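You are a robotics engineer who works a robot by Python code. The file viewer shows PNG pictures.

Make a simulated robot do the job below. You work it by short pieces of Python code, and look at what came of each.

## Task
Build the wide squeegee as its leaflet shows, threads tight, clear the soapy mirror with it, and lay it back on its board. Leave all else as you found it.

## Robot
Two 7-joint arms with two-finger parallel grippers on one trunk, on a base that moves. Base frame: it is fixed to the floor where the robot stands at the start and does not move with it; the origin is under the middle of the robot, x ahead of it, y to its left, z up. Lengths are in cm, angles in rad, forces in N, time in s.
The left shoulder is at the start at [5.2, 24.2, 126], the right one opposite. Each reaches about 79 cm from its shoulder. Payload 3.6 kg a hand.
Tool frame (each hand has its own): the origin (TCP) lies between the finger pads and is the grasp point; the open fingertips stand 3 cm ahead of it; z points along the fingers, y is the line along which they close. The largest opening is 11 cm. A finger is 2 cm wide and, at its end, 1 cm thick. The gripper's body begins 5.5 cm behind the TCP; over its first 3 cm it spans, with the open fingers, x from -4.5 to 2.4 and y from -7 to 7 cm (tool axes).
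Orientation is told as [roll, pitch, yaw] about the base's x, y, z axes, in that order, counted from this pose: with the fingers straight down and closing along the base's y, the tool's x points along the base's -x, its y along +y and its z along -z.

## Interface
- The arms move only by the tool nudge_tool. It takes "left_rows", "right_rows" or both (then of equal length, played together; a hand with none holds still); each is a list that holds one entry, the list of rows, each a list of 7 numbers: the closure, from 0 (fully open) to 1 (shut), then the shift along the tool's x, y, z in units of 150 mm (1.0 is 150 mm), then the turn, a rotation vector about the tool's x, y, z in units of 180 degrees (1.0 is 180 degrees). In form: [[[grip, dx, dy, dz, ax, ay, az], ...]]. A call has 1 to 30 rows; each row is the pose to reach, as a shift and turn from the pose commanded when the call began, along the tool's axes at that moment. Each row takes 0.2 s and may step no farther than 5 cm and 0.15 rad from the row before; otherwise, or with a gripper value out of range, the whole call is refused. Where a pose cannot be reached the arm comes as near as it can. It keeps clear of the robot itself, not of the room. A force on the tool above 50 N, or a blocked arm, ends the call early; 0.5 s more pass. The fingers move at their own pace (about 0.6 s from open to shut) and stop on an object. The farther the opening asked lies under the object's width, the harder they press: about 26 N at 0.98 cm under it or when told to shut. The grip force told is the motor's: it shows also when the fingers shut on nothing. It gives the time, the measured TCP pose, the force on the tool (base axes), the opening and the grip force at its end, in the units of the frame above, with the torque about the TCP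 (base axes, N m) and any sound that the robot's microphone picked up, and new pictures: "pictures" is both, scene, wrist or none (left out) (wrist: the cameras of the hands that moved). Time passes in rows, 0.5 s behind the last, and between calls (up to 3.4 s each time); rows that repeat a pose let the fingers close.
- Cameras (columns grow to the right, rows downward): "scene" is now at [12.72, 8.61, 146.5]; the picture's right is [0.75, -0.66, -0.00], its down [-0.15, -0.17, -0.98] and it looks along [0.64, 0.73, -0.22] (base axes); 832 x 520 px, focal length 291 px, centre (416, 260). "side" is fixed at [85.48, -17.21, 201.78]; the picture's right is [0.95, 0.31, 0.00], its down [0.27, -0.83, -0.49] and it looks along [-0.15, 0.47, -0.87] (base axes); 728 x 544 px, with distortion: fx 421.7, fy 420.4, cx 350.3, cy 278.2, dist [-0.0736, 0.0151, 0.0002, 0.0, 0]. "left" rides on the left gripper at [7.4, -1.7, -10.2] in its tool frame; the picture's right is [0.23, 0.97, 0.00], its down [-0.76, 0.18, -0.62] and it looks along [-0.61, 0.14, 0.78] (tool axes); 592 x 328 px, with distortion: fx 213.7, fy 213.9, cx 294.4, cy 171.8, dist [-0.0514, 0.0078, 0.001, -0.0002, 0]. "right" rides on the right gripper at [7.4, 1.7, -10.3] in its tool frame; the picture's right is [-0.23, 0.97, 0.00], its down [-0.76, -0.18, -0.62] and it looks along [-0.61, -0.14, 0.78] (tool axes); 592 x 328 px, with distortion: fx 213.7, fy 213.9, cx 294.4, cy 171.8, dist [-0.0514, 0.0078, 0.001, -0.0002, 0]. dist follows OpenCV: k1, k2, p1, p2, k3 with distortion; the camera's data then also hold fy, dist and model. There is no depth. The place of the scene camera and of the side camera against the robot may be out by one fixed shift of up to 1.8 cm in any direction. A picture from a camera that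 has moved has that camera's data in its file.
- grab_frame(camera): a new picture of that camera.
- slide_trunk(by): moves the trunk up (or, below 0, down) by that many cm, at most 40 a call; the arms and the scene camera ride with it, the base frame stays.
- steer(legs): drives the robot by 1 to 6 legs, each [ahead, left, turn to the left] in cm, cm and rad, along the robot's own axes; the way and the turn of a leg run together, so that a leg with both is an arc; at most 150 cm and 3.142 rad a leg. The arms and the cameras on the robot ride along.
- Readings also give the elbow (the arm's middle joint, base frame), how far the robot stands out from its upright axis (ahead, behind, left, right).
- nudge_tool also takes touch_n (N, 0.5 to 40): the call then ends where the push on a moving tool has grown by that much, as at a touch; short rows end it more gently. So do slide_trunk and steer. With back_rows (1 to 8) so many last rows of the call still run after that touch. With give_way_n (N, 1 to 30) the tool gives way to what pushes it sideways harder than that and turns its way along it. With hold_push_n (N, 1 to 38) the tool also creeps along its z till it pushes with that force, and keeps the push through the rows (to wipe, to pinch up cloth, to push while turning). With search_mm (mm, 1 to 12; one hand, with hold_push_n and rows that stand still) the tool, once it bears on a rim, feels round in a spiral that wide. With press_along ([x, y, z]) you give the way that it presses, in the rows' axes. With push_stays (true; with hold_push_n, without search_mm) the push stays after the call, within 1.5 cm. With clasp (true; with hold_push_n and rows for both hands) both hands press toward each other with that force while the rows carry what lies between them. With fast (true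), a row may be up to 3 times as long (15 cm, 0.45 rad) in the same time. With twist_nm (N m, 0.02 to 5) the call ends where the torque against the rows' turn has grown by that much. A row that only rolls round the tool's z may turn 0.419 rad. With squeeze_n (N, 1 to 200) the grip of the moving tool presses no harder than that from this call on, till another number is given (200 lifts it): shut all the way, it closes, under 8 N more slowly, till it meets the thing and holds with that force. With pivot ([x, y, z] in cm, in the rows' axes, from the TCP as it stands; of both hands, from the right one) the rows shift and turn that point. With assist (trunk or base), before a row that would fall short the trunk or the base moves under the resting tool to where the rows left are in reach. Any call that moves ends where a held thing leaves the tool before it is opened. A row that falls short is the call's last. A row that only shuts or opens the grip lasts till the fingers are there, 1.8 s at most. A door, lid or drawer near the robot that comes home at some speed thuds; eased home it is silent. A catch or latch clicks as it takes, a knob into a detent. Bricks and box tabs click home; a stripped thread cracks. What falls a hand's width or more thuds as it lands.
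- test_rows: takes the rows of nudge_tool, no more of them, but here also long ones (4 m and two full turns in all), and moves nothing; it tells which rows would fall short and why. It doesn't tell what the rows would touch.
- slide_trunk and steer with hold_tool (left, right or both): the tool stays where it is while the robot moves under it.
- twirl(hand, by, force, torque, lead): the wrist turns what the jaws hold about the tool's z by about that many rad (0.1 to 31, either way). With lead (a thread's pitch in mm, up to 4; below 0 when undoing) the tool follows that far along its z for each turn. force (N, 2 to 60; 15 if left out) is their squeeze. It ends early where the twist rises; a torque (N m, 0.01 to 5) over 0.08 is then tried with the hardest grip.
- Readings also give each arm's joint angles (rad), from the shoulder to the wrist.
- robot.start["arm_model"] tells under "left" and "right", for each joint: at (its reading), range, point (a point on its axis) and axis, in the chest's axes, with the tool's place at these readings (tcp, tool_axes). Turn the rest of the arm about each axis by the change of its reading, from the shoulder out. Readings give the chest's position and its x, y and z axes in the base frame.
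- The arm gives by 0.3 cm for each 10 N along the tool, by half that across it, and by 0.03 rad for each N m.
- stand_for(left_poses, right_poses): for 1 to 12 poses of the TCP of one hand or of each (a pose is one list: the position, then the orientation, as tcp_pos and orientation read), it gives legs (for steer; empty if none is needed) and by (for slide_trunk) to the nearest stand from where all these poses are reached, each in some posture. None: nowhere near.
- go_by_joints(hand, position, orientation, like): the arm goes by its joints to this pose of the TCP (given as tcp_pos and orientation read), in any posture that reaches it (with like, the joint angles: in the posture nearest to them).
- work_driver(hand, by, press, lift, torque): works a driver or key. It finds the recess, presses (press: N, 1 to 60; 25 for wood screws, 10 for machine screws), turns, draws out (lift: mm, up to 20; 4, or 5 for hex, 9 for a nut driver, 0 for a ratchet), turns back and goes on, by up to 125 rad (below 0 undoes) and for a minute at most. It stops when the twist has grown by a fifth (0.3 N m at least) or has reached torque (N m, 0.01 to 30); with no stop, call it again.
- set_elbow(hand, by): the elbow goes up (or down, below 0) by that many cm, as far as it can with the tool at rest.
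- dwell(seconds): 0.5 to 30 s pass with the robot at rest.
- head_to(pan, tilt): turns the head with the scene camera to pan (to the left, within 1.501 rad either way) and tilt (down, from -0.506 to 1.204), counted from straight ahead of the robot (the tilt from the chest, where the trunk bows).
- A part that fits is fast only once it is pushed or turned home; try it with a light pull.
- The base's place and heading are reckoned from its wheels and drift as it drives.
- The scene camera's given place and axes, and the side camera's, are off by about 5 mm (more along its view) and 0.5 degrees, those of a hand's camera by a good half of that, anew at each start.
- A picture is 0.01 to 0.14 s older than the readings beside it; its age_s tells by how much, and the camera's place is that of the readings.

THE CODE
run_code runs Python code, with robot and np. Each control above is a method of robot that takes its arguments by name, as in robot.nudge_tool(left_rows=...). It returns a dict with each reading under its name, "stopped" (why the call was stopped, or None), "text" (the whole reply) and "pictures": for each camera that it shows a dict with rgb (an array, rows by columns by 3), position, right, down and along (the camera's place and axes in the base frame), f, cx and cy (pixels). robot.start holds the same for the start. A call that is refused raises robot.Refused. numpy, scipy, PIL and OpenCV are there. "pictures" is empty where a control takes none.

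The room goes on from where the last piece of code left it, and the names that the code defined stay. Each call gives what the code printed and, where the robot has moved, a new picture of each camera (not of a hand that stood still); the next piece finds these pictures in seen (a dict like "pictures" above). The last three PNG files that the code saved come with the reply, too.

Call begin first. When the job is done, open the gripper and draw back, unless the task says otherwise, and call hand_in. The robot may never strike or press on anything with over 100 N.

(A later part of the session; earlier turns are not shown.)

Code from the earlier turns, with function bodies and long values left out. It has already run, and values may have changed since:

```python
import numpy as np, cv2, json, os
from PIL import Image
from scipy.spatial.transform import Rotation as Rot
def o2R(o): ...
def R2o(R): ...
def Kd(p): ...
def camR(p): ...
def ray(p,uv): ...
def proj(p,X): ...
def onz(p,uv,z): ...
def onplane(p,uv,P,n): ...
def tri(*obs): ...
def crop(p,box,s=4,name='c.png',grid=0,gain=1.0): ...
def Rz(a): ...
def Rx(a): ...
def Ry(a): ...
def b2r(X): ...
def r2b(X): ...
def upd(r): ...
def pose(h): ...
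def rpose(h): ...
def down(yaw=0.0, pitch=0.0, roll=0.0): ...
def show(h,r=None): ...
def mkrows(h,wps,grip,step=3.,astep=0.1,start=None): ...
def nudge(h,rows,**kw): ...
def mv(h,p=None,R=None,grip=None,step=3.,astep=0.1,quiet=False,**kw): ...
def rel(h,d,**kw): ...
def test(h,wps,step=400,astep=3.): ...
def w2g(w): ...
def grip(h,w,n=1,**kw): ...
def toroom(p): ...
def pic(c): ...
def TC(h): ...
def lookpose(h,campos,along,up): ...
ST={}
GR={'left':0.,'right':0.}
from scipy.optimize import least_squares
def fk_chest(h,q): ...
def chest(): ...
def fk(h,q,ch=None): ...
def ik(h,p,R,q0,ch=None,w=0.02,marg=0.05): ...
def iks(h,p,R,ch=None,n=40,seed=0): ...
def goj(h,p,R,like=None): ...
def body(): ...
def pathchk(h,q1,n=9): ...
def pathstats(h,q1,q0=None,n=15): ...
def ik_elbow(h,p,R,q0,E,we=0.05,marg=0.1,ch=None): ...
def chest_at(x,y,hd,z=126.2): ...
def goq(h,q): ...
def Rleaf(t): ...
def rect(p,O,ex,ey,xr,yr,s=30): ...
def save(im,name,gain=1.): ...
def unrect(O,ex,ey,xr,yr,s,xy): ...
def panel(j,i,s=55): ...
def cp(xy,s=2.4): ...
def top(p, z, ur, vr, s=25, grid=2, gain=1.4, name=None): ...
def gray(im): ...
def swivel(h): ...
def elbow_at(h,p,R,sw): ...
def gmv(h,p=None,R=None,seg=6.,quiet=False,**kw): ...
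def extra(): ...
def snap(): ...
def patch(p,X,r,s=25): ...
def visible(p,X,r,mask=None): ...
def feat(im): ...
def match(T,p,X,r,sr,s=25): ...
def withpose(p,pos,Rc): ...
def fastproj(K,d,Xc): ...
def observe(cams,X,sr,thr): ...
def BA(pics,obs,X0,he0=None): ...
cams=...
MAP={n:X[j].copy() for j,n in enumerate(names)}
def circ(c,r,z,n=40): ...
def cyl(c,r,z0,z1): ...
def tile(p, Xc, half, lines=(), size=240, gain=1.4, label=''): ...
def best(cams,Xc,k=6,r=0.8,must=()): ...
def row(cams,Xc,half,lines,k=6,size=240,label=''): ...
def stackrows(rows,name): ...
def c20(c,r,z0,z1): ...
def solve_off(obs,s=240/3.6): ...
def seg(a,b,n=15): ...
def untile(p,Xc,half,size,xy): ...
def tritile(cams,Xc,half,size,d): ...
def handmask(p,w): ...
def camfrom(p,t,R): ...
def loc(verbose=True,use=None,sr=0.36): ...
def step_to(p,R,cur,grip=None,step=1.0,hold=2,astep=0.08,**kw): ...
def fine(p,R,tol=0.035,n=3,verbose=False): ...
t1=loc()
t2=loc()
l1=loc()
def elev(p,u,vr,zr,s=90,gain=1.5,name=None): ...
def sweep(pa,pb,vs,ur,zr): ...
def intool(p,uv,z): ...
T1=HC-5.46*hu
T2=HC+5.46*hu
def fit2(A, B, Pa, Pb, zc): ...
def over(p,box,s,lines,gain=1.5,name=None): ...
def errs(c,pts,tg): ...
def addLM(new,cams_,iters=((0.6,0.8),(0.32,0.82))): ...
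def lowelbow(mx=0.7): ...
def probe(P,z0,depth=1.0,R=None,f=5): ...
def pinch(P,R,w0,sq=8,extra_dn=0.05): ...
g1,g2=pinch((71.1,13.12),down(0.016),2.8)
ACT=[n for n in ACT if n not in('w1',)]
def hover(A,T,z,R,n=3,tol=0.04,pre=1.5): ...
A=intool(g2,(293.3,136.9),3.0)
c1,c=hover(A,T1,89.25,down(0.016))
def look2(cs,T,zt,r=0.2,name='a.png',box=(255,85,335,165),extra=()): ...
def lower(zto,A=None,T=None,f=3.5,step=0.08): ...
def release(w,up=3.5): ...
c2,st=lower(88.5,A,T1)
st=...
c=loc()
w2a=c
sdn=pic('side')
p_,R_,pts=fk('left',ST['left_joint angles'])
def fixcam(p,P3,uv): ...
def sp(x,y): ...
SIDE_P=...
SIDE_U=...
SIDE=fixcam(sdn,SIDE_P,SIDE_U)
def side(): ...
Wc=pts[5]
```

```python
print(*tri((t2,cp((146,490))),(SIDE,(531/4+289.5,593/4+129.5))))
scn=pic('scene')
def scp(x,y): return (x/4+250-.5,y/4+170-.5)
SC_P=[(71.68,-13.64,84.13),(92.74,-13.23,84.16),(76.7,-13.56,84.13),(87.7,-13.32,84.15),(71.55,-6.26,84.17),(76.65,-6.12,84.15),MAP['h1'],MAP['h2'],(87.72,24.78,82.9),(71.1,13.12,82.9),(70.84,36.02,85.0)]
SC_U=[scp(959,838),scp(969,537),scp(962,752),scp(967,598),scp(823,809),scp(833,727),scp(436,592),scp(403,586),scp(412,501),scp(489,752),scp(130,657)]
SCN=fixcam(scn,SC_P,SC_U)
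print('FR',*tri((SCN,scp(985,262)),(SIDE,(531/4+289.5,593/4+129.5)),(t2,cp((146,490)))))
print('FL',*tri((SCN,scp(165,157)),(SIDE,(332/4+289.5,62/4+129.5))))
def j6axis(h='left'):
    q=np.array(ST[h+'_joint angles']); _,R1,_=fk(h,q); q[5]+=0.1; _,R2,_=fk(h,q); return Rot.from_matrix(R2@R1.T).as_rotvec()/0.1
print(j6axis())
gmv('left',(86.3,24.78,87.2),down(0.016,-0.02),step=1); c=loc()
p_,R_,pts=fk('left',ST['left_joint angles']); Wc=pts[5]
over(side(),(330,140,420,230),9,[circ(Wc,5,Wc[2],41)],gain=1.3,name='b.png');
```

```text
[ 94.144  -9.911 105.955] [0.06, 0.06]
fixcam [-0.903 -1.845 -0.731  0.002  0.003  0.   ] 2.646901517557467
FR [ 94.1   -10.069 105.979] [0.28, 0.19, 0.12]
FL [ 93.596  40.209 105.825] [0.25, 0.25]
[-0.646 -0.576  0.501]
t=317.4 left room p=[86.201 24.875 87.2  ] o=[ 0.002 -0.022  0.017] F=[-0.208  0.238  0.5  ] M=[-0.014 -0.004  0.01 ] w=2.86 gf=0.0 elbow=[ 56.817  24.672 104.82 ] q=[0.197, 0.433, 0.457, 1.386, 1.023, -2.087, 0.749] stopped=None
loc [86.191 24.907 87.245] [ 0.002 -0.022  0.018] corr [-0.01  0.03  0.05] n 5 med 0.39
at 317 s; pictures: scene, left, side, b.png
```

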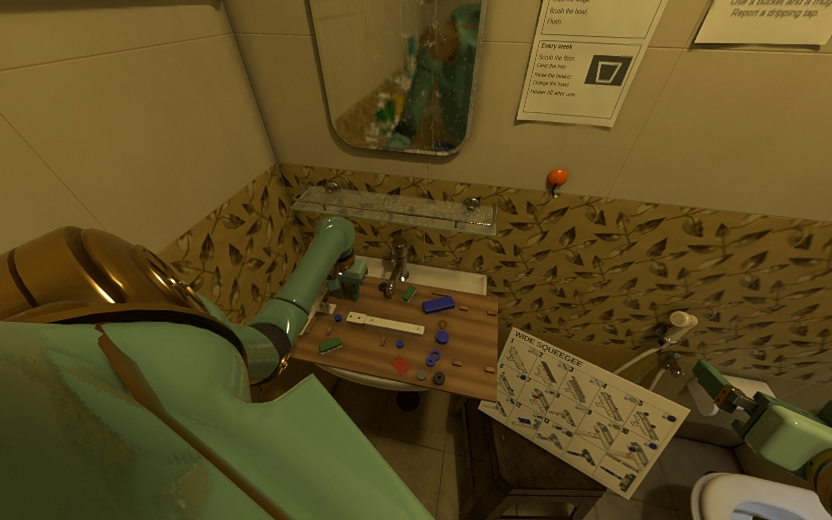

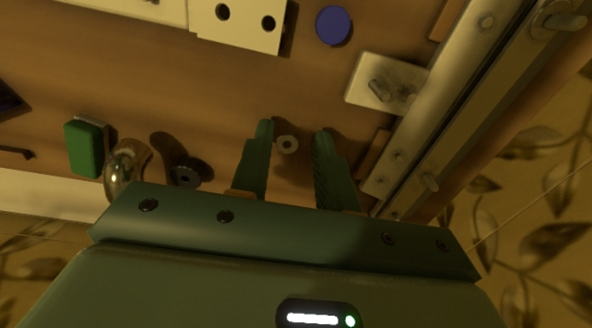

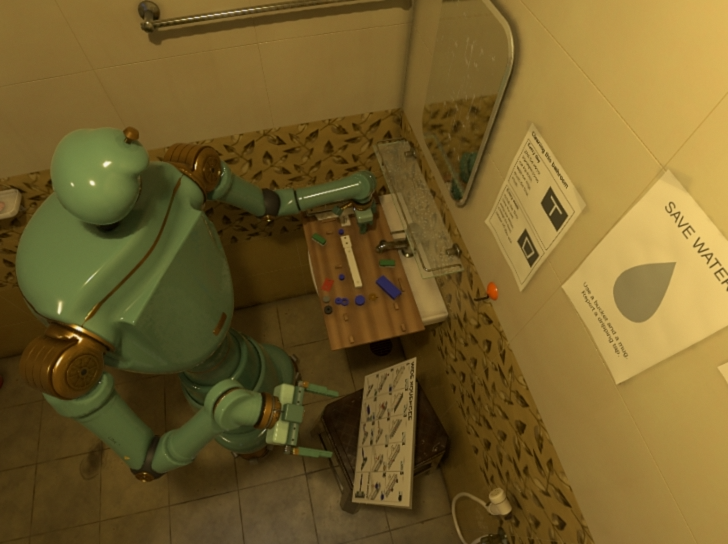

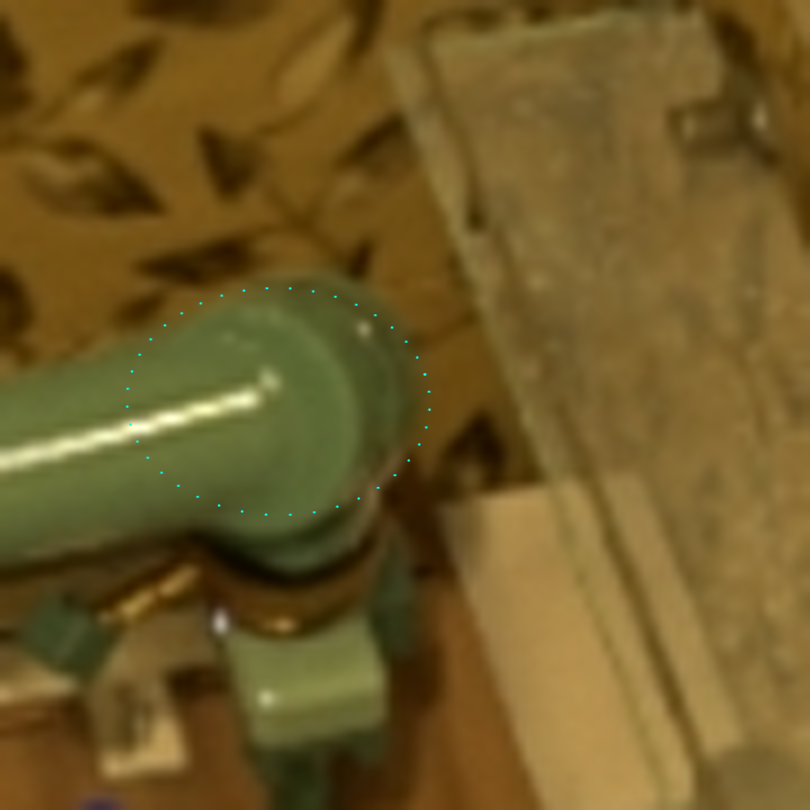

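```python
print(onz(c,(287.3,144.6),82.9))
ACT=[n for n in ACT if n not in('w2',)]
Rw=down(0.016,-0.015)
g1,g2=pinch((87.62,24.76),Rw,2.8)
Image.fromarray(np.hstack([crop(g,(255,100,335,170),8,None,grid=10,gain=2) for g in (g1,g2)])).save('a.png')
```

```text
[87.76  24.838 82.9  ]
fine [87.617 24.648 86.396] [ 0.004 -0.021  0.013] err [ 0.003  0.112 -0.126] [-0.005  0.006  0.003]
loc [87.6   24.545 85.969] [ 0.003 -0.021  0.013] corr [-0.18 -0.01  0.06] n 4 med 0.55
touched True
t=324.7 left room p=[87.814 24.521 85.9  ] o=[ 0.002 -0.017  0.012] F=[-0.592 -0.812  0.5  ] M=[ 0.03   0.052 -0.02 ] w=1.66 gf=7.1 elbow=[ 58.52   24.393 105.69 ] q=[0.253, 0.454, 0.412, 1.269, 0.976, -1.995, 0.695] stopped=None
loc [87.654 24.502 85.938] [ 0.001 -0.017  0.012] corr [-0.16 -0.02  0.04] n 6 med 0.73
t=326.2 left room p=[87.661 24.576 87.04 ] o=[ 0.004 -0.018  0.011] F=[ 0.021 -0.36   0.8  ] M=[-0.035  0.02   0.   ] w=1.66 gf=6.4 elbow=[ 58.555  24.175 105.57 ] q=[0.251, 0.452, 0.428, 1.309, 1.0, -2.051, 0.723] stopped=None
loc [87.613 24.567 87.058] [ 0.003 -0.018  0.011] corr [-0.05 -0.01  0.02] n 7 med 0.78
at 326 s; pictures: scene, left, side, a.png
```

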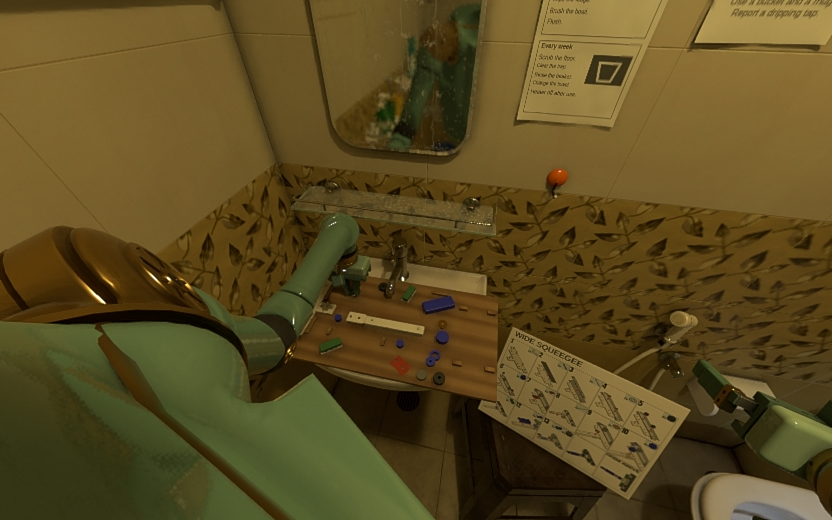

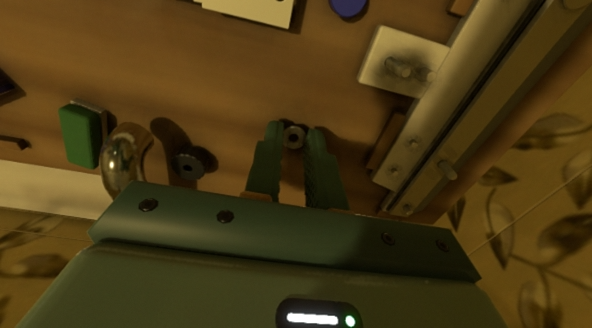

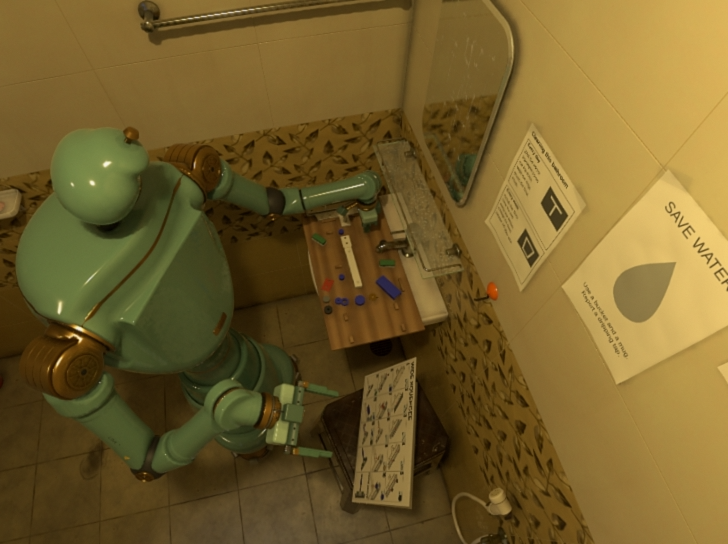

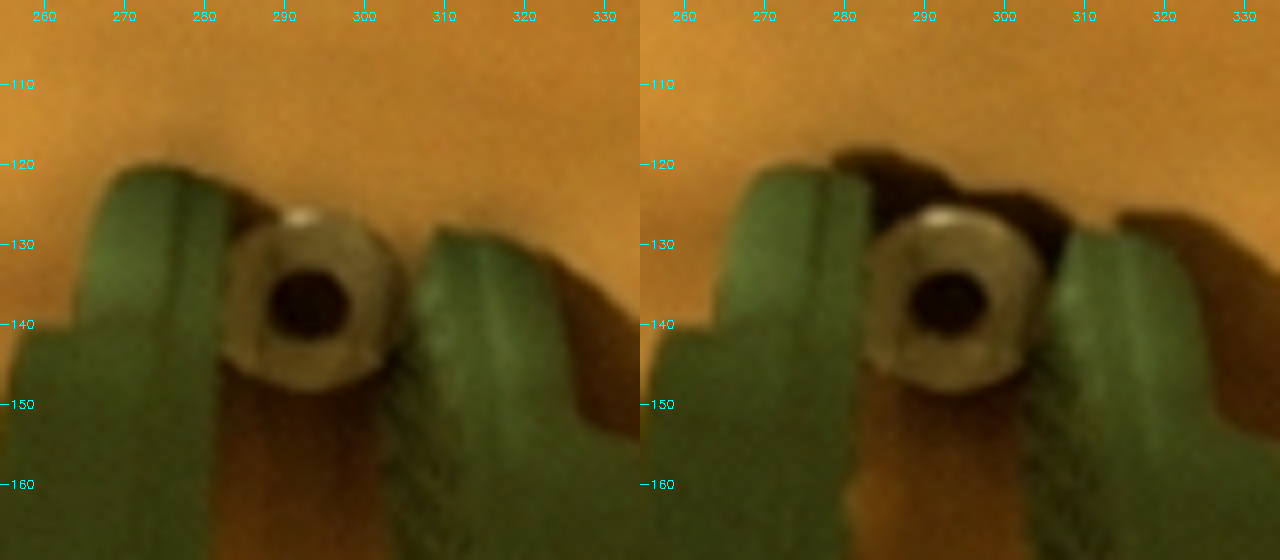

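```python
A=intool(g2,(293.0,137.6),3.0); print(A)
gmv('left',(86,25.5,90.8),quiet=True,step=1.5); gmv('left',(86.5,36.2,91),Rw,quiet=True,step=2); lowelbow()
c1,c=hover(A,T2,89.25,Rw)
look2([c1,c],T2,85.8)
```

```text
[0.012 0.023 3.   ]
hover [86.813 36.246 89.253] [ 0.001 -0.014  0.011] err [ 0.036 -0.005]
at 333 s; pictures: scene, left, side, a.png
```

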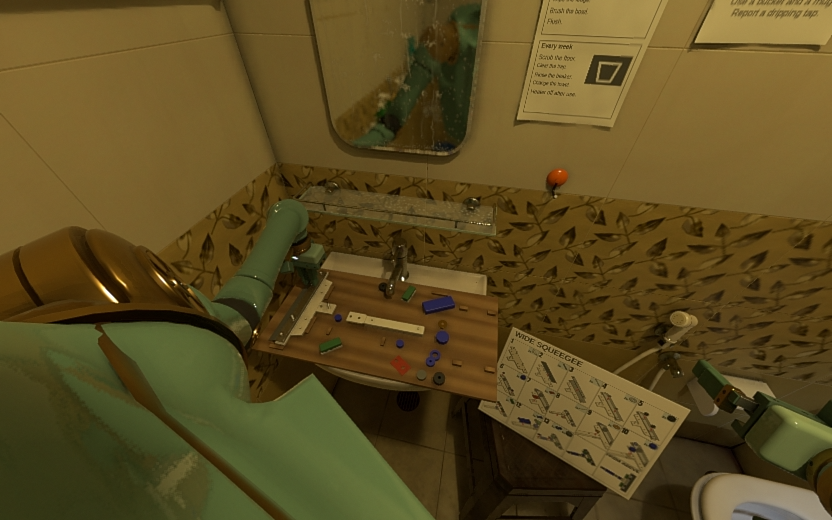

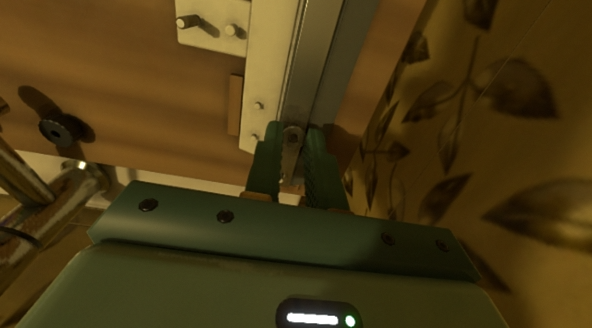

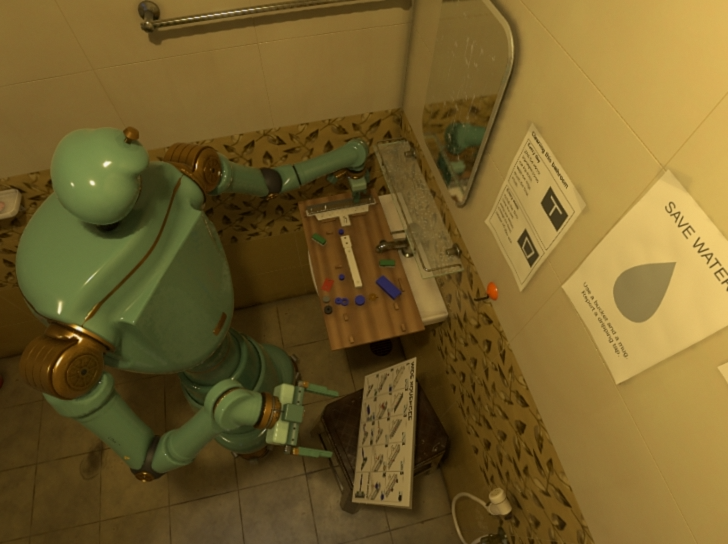

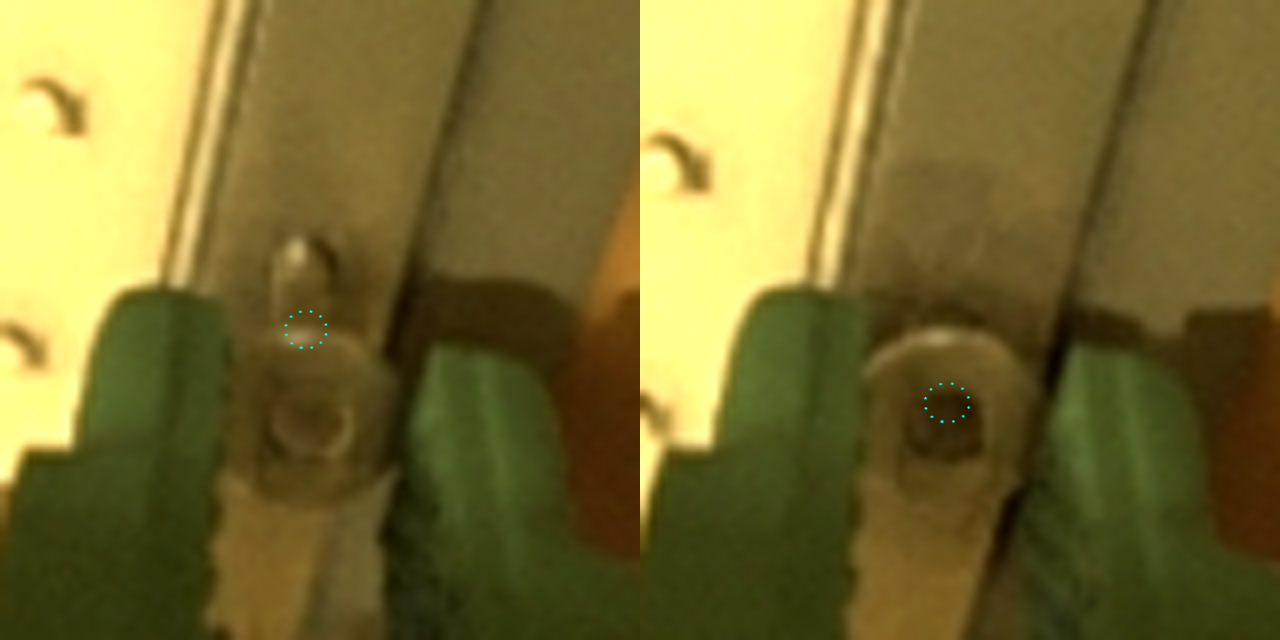

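```python
c2,st=lower(88.5,A,T2)
if not st:
    c3,st=lower(87.6,A,T2)
    if c3['tcp'][0][2]<88:
        release(2.8); c4=loc(); look2([c2,c4],T2,84.35,0.89)
        gmv('left',(80,30,92),down(0.016),quiet=True); gmv('left',(69.6,-2.7,90.5),down(0.016),grip=w2g(4.4)); n1=loc()
        stackrows([row(cams+[l1,n1],(69.5,-2.7,83.6),2.4,c20((69.5,-2.7),1.3,83.1,84.35),k=6),row(cams+[t1,t2,w2a],(91.8,17.4,83.6),2.4,c20((91.8,17.4),1.3,83.1,84.35),k=6)],'b.png')
else: look2([c,c2],T2,85.8)
```

```text
lower [86.799 36.18  88.469] F [-0.375 -0.244  0.4  ]  [0.054 0.064] 
lower [86.961 36.231 87.64 ] F [ 0.345 -0.202  0.5  ]  [-0.111  0.004] 
loc [86.898 36.212 91.121] [ 0.003 -0.014  0.012] corr [-0.03 -0.06  0.  ] n 5 med 0.24
t=344.9 left room p=[69.694 -2.507 90.61 ] o=[-0.003 -0.001  0.013] F=[ 0.857  0.078 -1.   ] M=[-0.017  0.01  -0.01 ] w=4.45 gf=0.0 elbow=[ 45.378  11.3   100.85 ] q=[0.07, -0.096, -0.019, 1.96, 0.962, -2.597, 1.574] stopped=None
loc [69.683 -2.428 90.609] [-0.003 -0.001  0.013] corr [-0.01  0.08 -0.  ] n 3 med 0.2
at 345 s; pictures: scene, left, side, a.png, b.png
```

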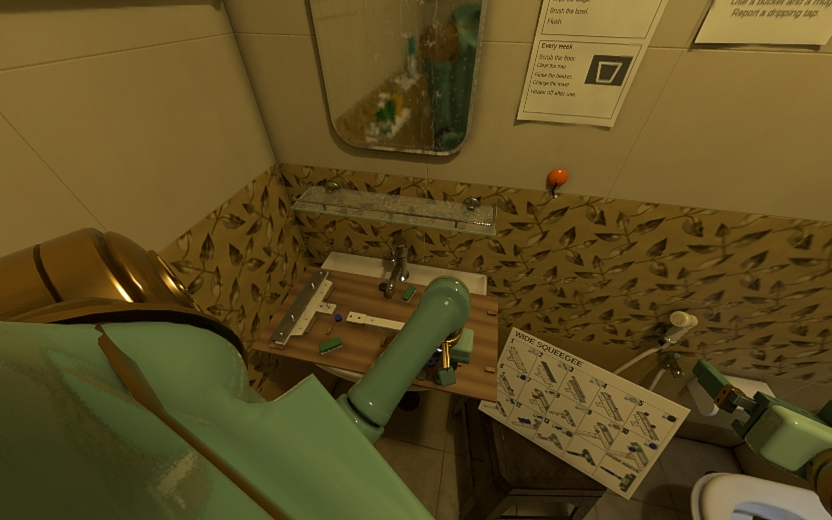

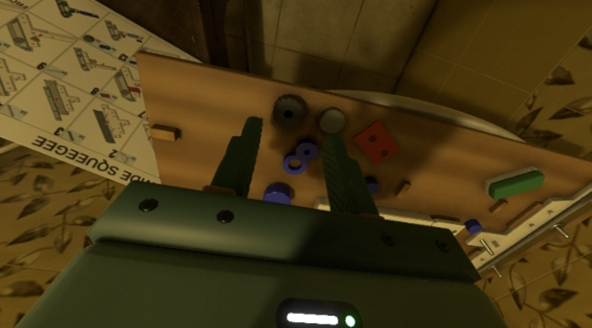

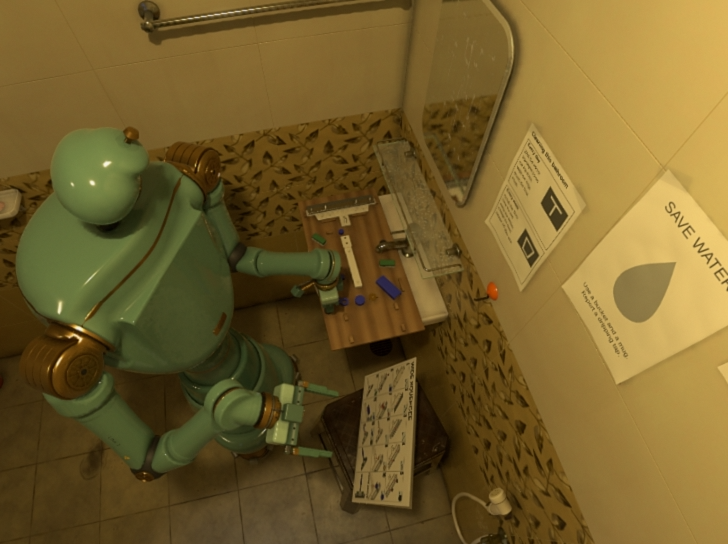

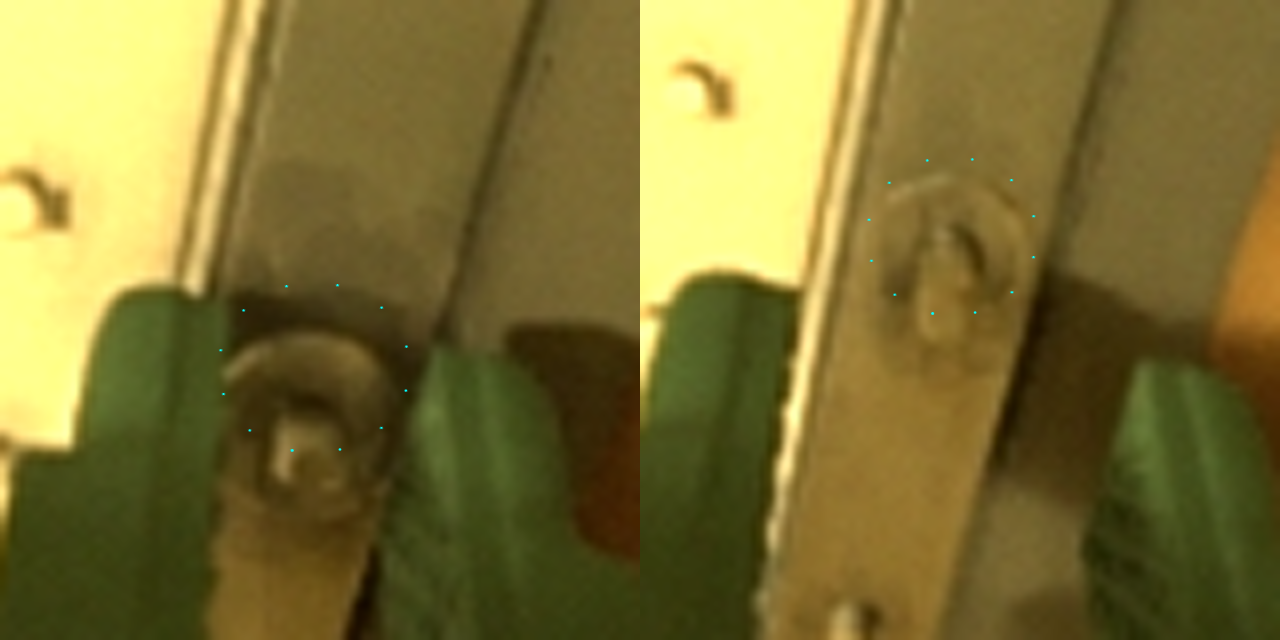

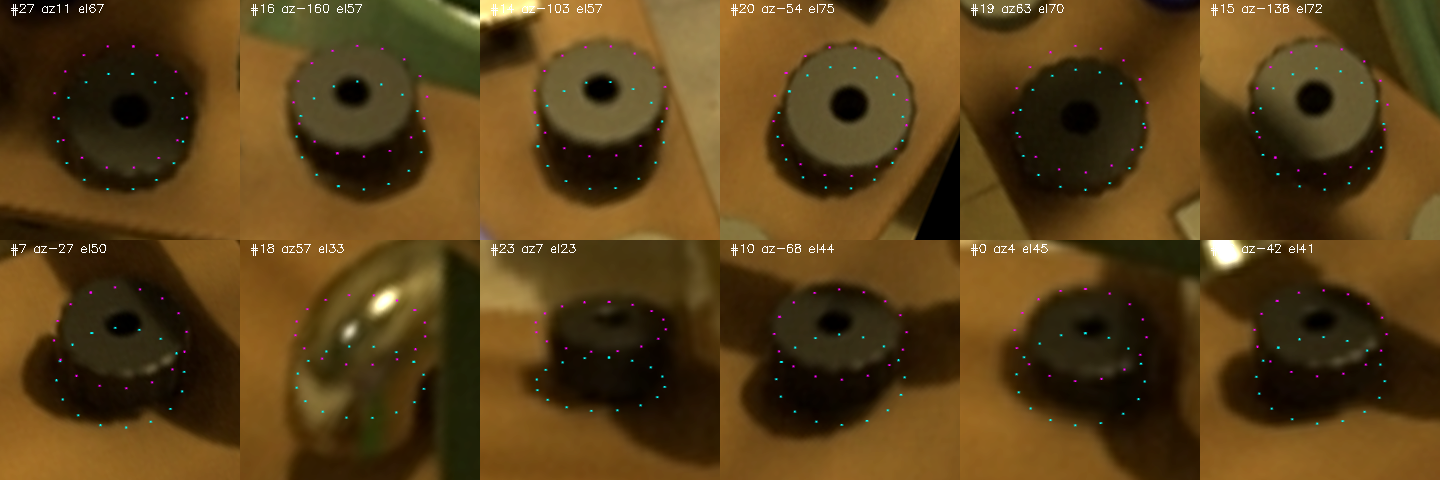

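```python
cc=cams+[l1,n1]
N1,e=tritile(cc,(69.5,-2.7,83.6),2.4,240,{27:(130,110),16:(352,92),14:(601,89),20:(849,104),19:(1080,117),15:(1315,99)}); print(N1,e)
N2,e=tritile(cams,(91.8,17.4,83.6),2.4,240,{7:(123,323),23:(609,316),10:(835,322),0:(1091,326)}); print(N2,e)
def grasp(P,z,R,w0,sq=12,tol=0.05,lift=1.5,pre=2.0):
    gmv('left',(P[0],P[1],z+pre+0.5),R,grip=w2g(w0),quiet=True)
    c=fine((P[0],P[1],z+pre),R,tol=0.1,n=1)
    step_to(np.array([P[0],P[1],z+0.1]),R,c['tcp'],step=0.3,touch_n=5)
    if ST['stopped']: show('left'); raise RuntimeError('early touch')
    g0=fine((P[0],P[1],z),R,tol=tol,n=2)
    grip('left',0,squeeze_n=sq); g1=loc()
    rel('left',(0,0,lift),step=0.3); g2=loc()
    Image.fromarray(np.hstack([crop(g,(245,95,345,185),5,None,grid=10,gain=2.2) for g in (g0,g1,g2)])).save('a.png')
    return g0,g1,g2
ACT=[n for n in ACT if n!='nut1']
g0,g1,g2=grasp(N1,86.5,down(0.8),3.4)
```

```text
[69.421 -2.897 84.381] [0.02, 0.0, 0.01, 0.01, 0.02, 0.01]
[91.968 17.23  84.451] [0.02, 0.04, 0.02, 0.05]
fine [69.513 -2.876 88.48 ] [-0.     0.001  0.802] err [-0.092 -0.021  0.02 ] [ 0.001 -0.001 -0.002]
fine [69.555 -2.784 86.4  ] [0.001 0.007 0.797] err [-0.134 -0.112  0.1  ] [ 0.004 -0.006  0.003]
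t=352.9 left room p=[69.647 -2.885 86.56 ] o=[0.002 0.007 0.797] F=[ 0.214 -0.821  0.7  ] M=[-0.005 -0.009  0.03 ] w=2.42 gf=10.2 elbow=[ 46.645  13.502 100.79 ] q=[0.054, -0.012, -0.089, 1.834, 0.852, -2.327, 2.262] stopped=None
loc (reading only) [69.647 -2.885 86.56 ] [0.002 0.007 0.797]
t=354.3 left room p=[69.659 -2.903 87.98 ] o=[0.001 0.007 0.797] F=[ 0.402 -0.699 -0.6  ] M=[ 0.045 -0.003  0.01 ] w=2.42 gf=10.1 elbow=[ 46.09   12.633 100.97 ] q=[0.059, -0.04, -0.07, 1.878, 0.89, -2.419, 2.299] stopped=None
loc (reading only) [69.659 -2.903 87.98 ] [0.001 0.007 0.797]
at 354 s; pictures: scene, left, side, a.png
```

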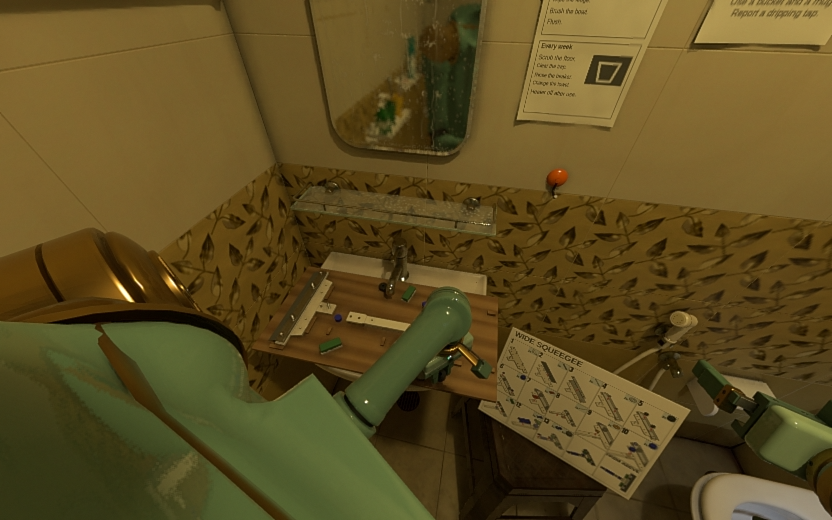

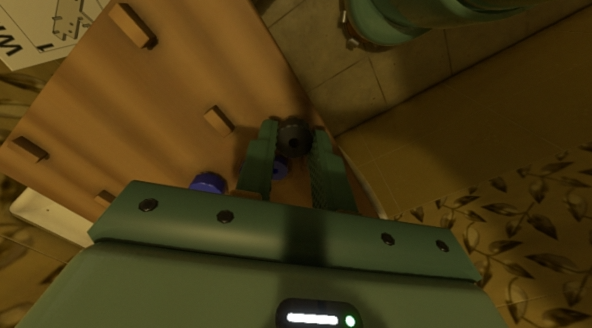

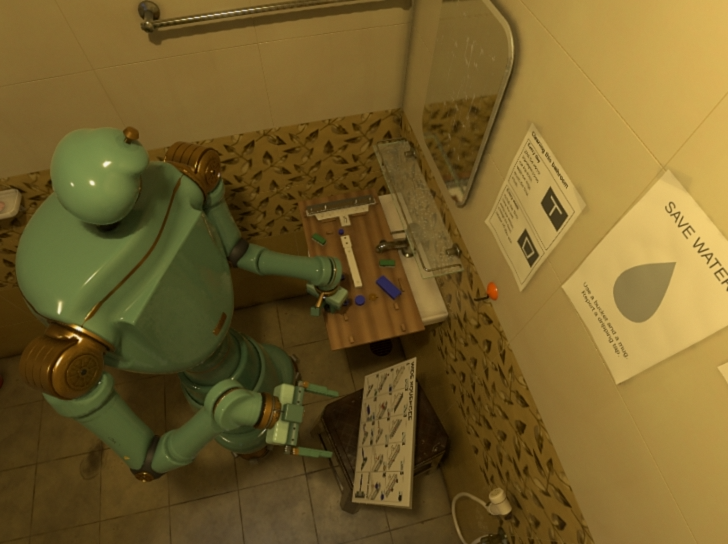

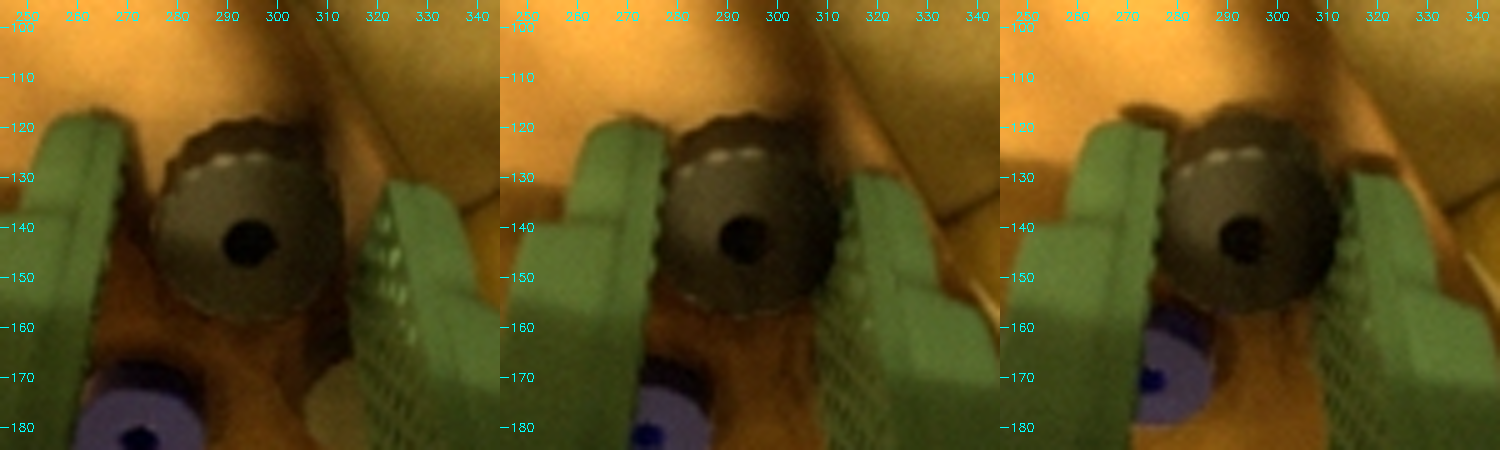

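```python
A=intool(g2,(293.1,142.3),2.1); print(A)
def darkhole(p,uv0,r=8):
    g=cv2.GaussianBlur(gray(p['rgb']),(0,0),0.6); x0,y0=int(round(uv0[0])),int(round(uv0[1])); 
    c=np.array(uv0,float)
    for it in range(4):
        yy,xx=np.mgrid[y0-12:y0+13,x0-12:x0+13]; d=np.hypot(xx-c[0],yy-c[1]); G=g[yy,xx]
        ring=(d>r-1.5)&(d<r+1); M=np.stack([np.ones(ring.sum()),xx[ring],yy[ring]],1); k=np.linalg.lstsq(M,np.log(G[ring]+1),rcond=None)[0]
        bg=np.exp(k[0]+k[1]*xx+k[2]*yy); rel_=(G+1)/bg; lo=np.percentile(rel_[d<3],50); w=np.clip((0.5*(1+lo)-rel_)/(0.25*(1-lo))+0.5,0,1)*(d<r-1)
        c=np.array([(w*xx).sum(),(w*yy).sum()])/w.sum()
    return c
print(darkhole(g2,(293,142)))
if abs(A[0])>0.06:
    r=rel('left',(0,0,-1.7),step=0.1,touch_n=3)
    nudge('left',[[w2g(3.2),0,0,0,0,0,0]]*2)
    for it in range(4):
        c=loc(False); uv=darkhole(c,(293,143)); a=intool(c,uv,c['tcp'][0][2]-84.4 if it else 2.1); a=intool(c,uv,2.1); print(uv,a,c['tcp'][0])
        if abs(a[0])<0.04: break
        nudge('left',[[GR['left'],0.9*a[0]/15,0.9*a[1]/15,0,0,0,0]]*2)
    grip('left',0,squeeze_n=12); rel('left',(0,0,1.5),step=0.3); g2=loc(); uv=darkhole(g2,(293,143)); A=intool(g2,uv,2.1); print(uv,A)
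```

```text
[ 0.165 -0.004  2.1  ]
[293.221 142.605]
t=358.6 left room p=[69.513 -3.015 86.43 ] o=[0.002 0.007 0.797] F=[-0.756  0.095  0.7  ] M=[-0.005 -0.009  0.02 ] w=2.42 gf=9.9 elbow=[ 46.577  13.623 101.03 ] q=[0.054, -0.009, -0.098, 1.833, 0.855, -2.323, 2.269] stopped=stopped in row 17 (left hand): the force on the tool changed by as much as was asked; the commanded pose now lies on the row's line, as far along as the tool got
   >> stopped in row 17 (left hand): the force on the tool changed by as much as was asked; the commanded pose now lies on the row's line, as far along as the tool got
[292.836 141.744] [ 0.202 -0.031  2.1  ] [69.526 -2.953 86.42 ]
[291.951 144.902] [-0.05  -0.035  2.1  ] [69.483 -3.125 86.51 ]
[292.593 144.671] [-0.022  0.003  2.1  ] [69.51  -3.117 86.51 ]
t=362.0 left room p=[69.498 -3.099 86.49 ] o=[0.003 0.006 0.797] F=[-0.339 -0.381 -0.2  ] M=[ 0.005  0.009 -0.01 ] w=2.4 gf=13.0 elbow=[ 46.429  13.153 100.77 ] q=[0.056, -0.014, -0.098, 1.831, 0.852, -2.327, 2.272] stopped=None
t=363.3 left room p=[69.446 -3.068 88.18 ] o=[0.003 0.006 0.797] F=[ 0.318  0.741 -0.9  ] M=[-0.012 -0.04  -0.04 ] w=2.4 gf=13.2 elbow=[ 46.134  12.214 100.95 ] q=[0.061, -0.056, -0.063, 1.876, 0.876, -2.424, 2.292] stopped=None
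loc (reading only) [69.446 -3.068 88.18 ] [0.003 0.006 0.797]
[292.893 145.152] [-0.055  0.031  2.1  ]
at 363 s; pictures: scene, side
```

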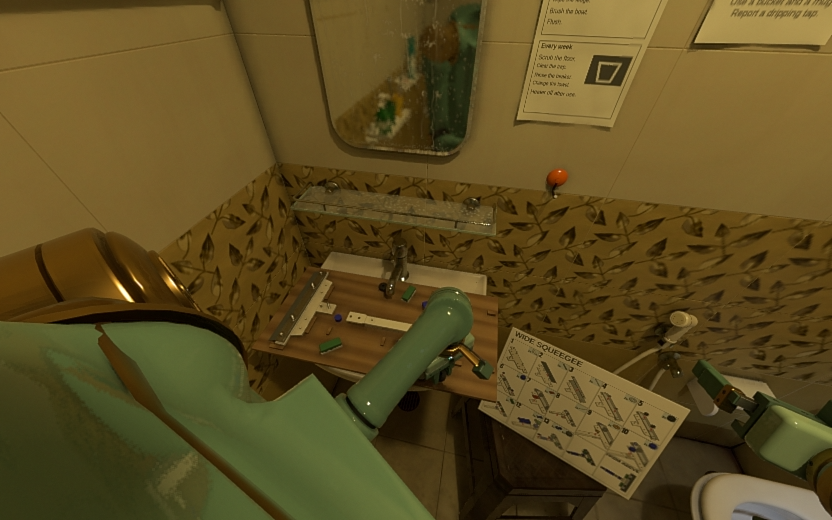

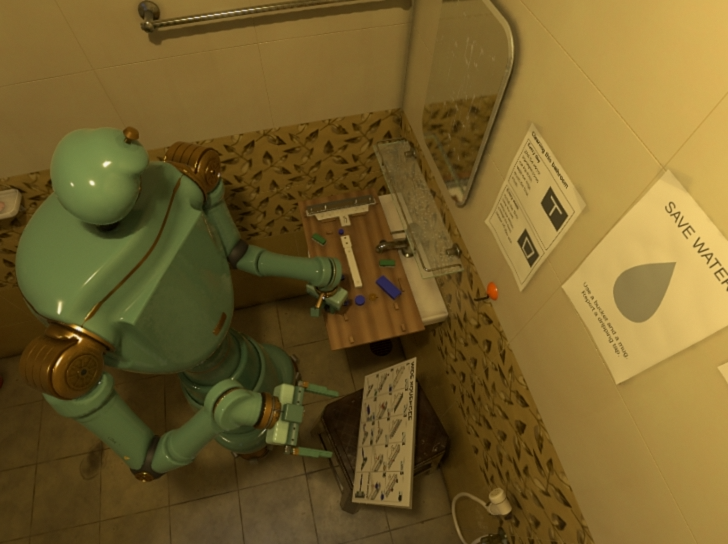

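```python
A=np.array([-0.04,0.01,3.75])
gmv('left',(70,0,92),down(0.5),quiet=True,step=2); gmv('left',(75,30,92.5),down(0.6),quiet=True,step=2); lowelbow(); gmv('left',(75.96,36.1,92.5),down(1.4),step=2)
c1,c=hover(A,T1,89.9,down(1.4),pre=2.2)
look2([c1,c],T1,85.8,extra=[circ(T1,0.89,84.33,21)])
```

```text
t=370.0 left room p=[75.952 36.084 92.56 ] o=[ 0.003 -0.001  1.397] F=[0.886 0.524 0.1  ] M=[-0.014 -0.004  0.01 ] w=2.4 gf=12.7 elbow=[ 48.098  31.589 105.62 ] q=[-0.192, 0.471, 0.808, 1.74, 1.428, -2.388, 2.194] stopped=None
hover [75.972 36.043 89.827] [0.001 0.006 1.404] err [-0.001  0.031]
at 375 s; pictures: scene, left, side, a.png
```

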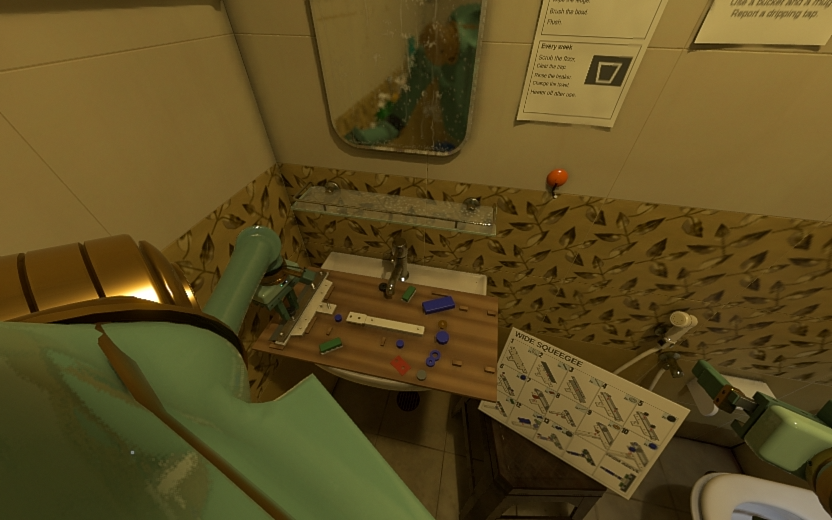

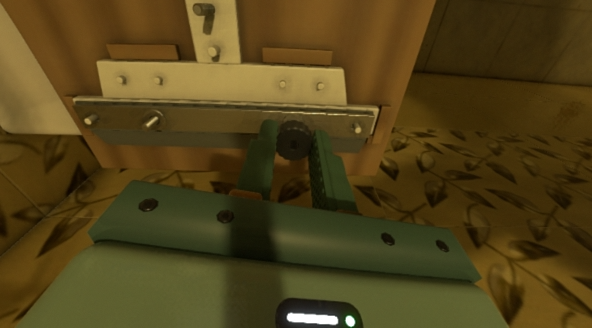

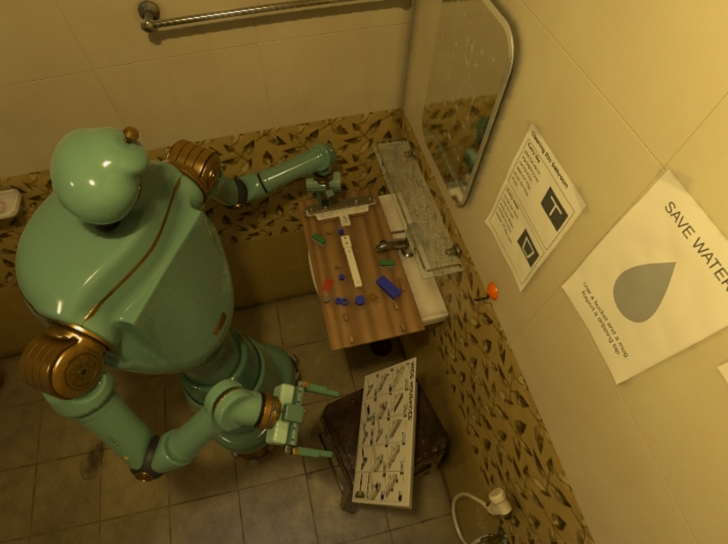

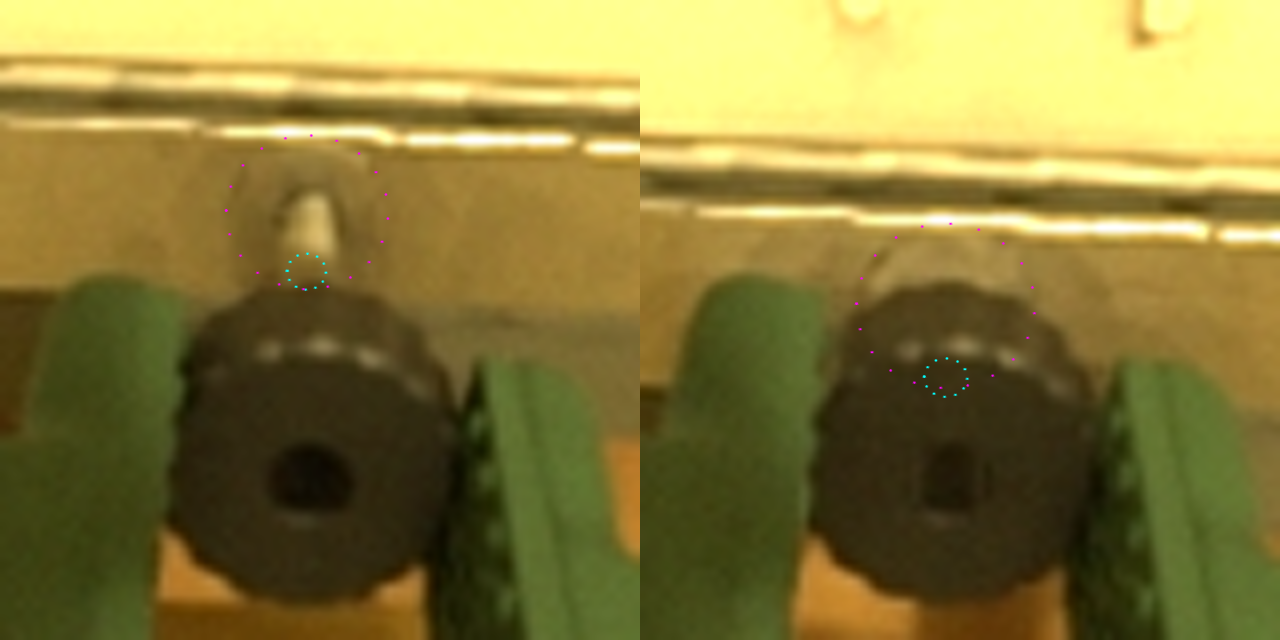

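```python
c2,st=lower(88.3,A,T1,f=4,step=0.06)
upd(robot.dwell(seconds=0.6)); show('left')
```

```text
lower [76.042 36.122 88.345] F [-0.865 -0.884  0.8  ]  [-0.07  -0.048] 
t=381.0 left room p=[76.085 36.192 88.37 ] o=[0.001 0.006 1.403] F=[-0.699 -0.402  1.2  ] M=[ 0.025  0.043 -0.04 ] w=2.4 gf=11.9 elbow=[ 47.817  30.675 104.65 ] q=[-0.182, 0.435, 0.777, 1.635, 1.25, -2.18, 2.023] stopped=None
at 381 s; pictures: scene, left, side
```

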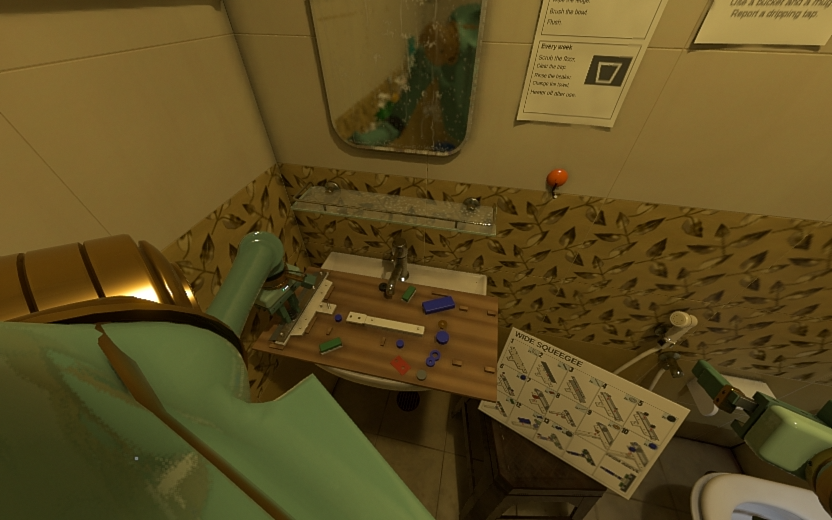

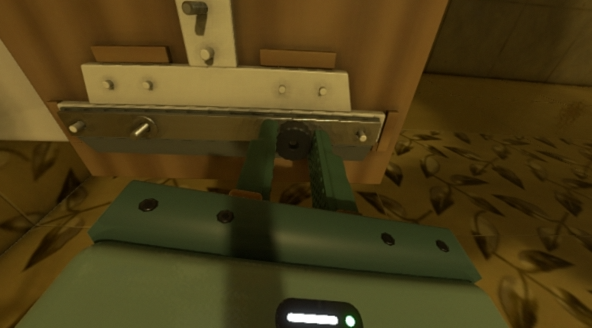

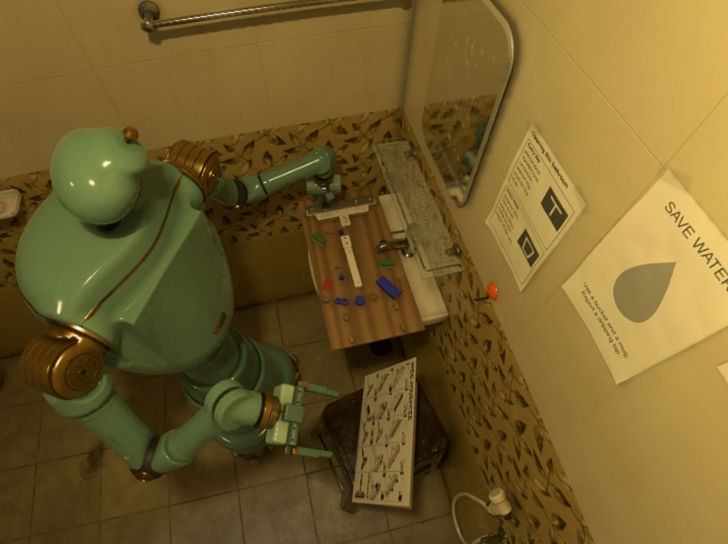

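```python
c2,st=lower(87.9,A,T1,f=4,step=0.05)
def turn(a,da=0.2,**kw):
    n=int(np.ceil(abs(a)/da)); out=[]
    rows=[[GR['left'],0,0,0,0,0,float(a*(i+1)/n/np.pi)] for i in range(n)]
    r=nudge('left',rows,**kw); show('left'); return r
r=turn(3.0,hold_push_n=3,twist_nm=0.15); c=loc()
```

```text
lower [75.975 36.095 88.417] F [-0.69   0.404  2.6  ] stopped [-0.004 -0.025] ose now lies on the row's line, as far along as the tool got
t=385.8 left room p=[75.969 36.132 88.29 ] o=[ 0.     0.    -1.602] F=[1.407 1.61  4.   ] M=[ 0.043 -0.025  0.   ] w=2.41 gf=12.6 elbow=[ 47.596  39.416 111.83 ] q=[-0.471, 0.745, 0.532, 1.642, 1.422, -1.784, -0.859] stopped=None
loc (reading only) [75.969 36.132 88.29 ] [ 0.     0.    -1.602]
at 386 s; pictures: scene, left, side
```

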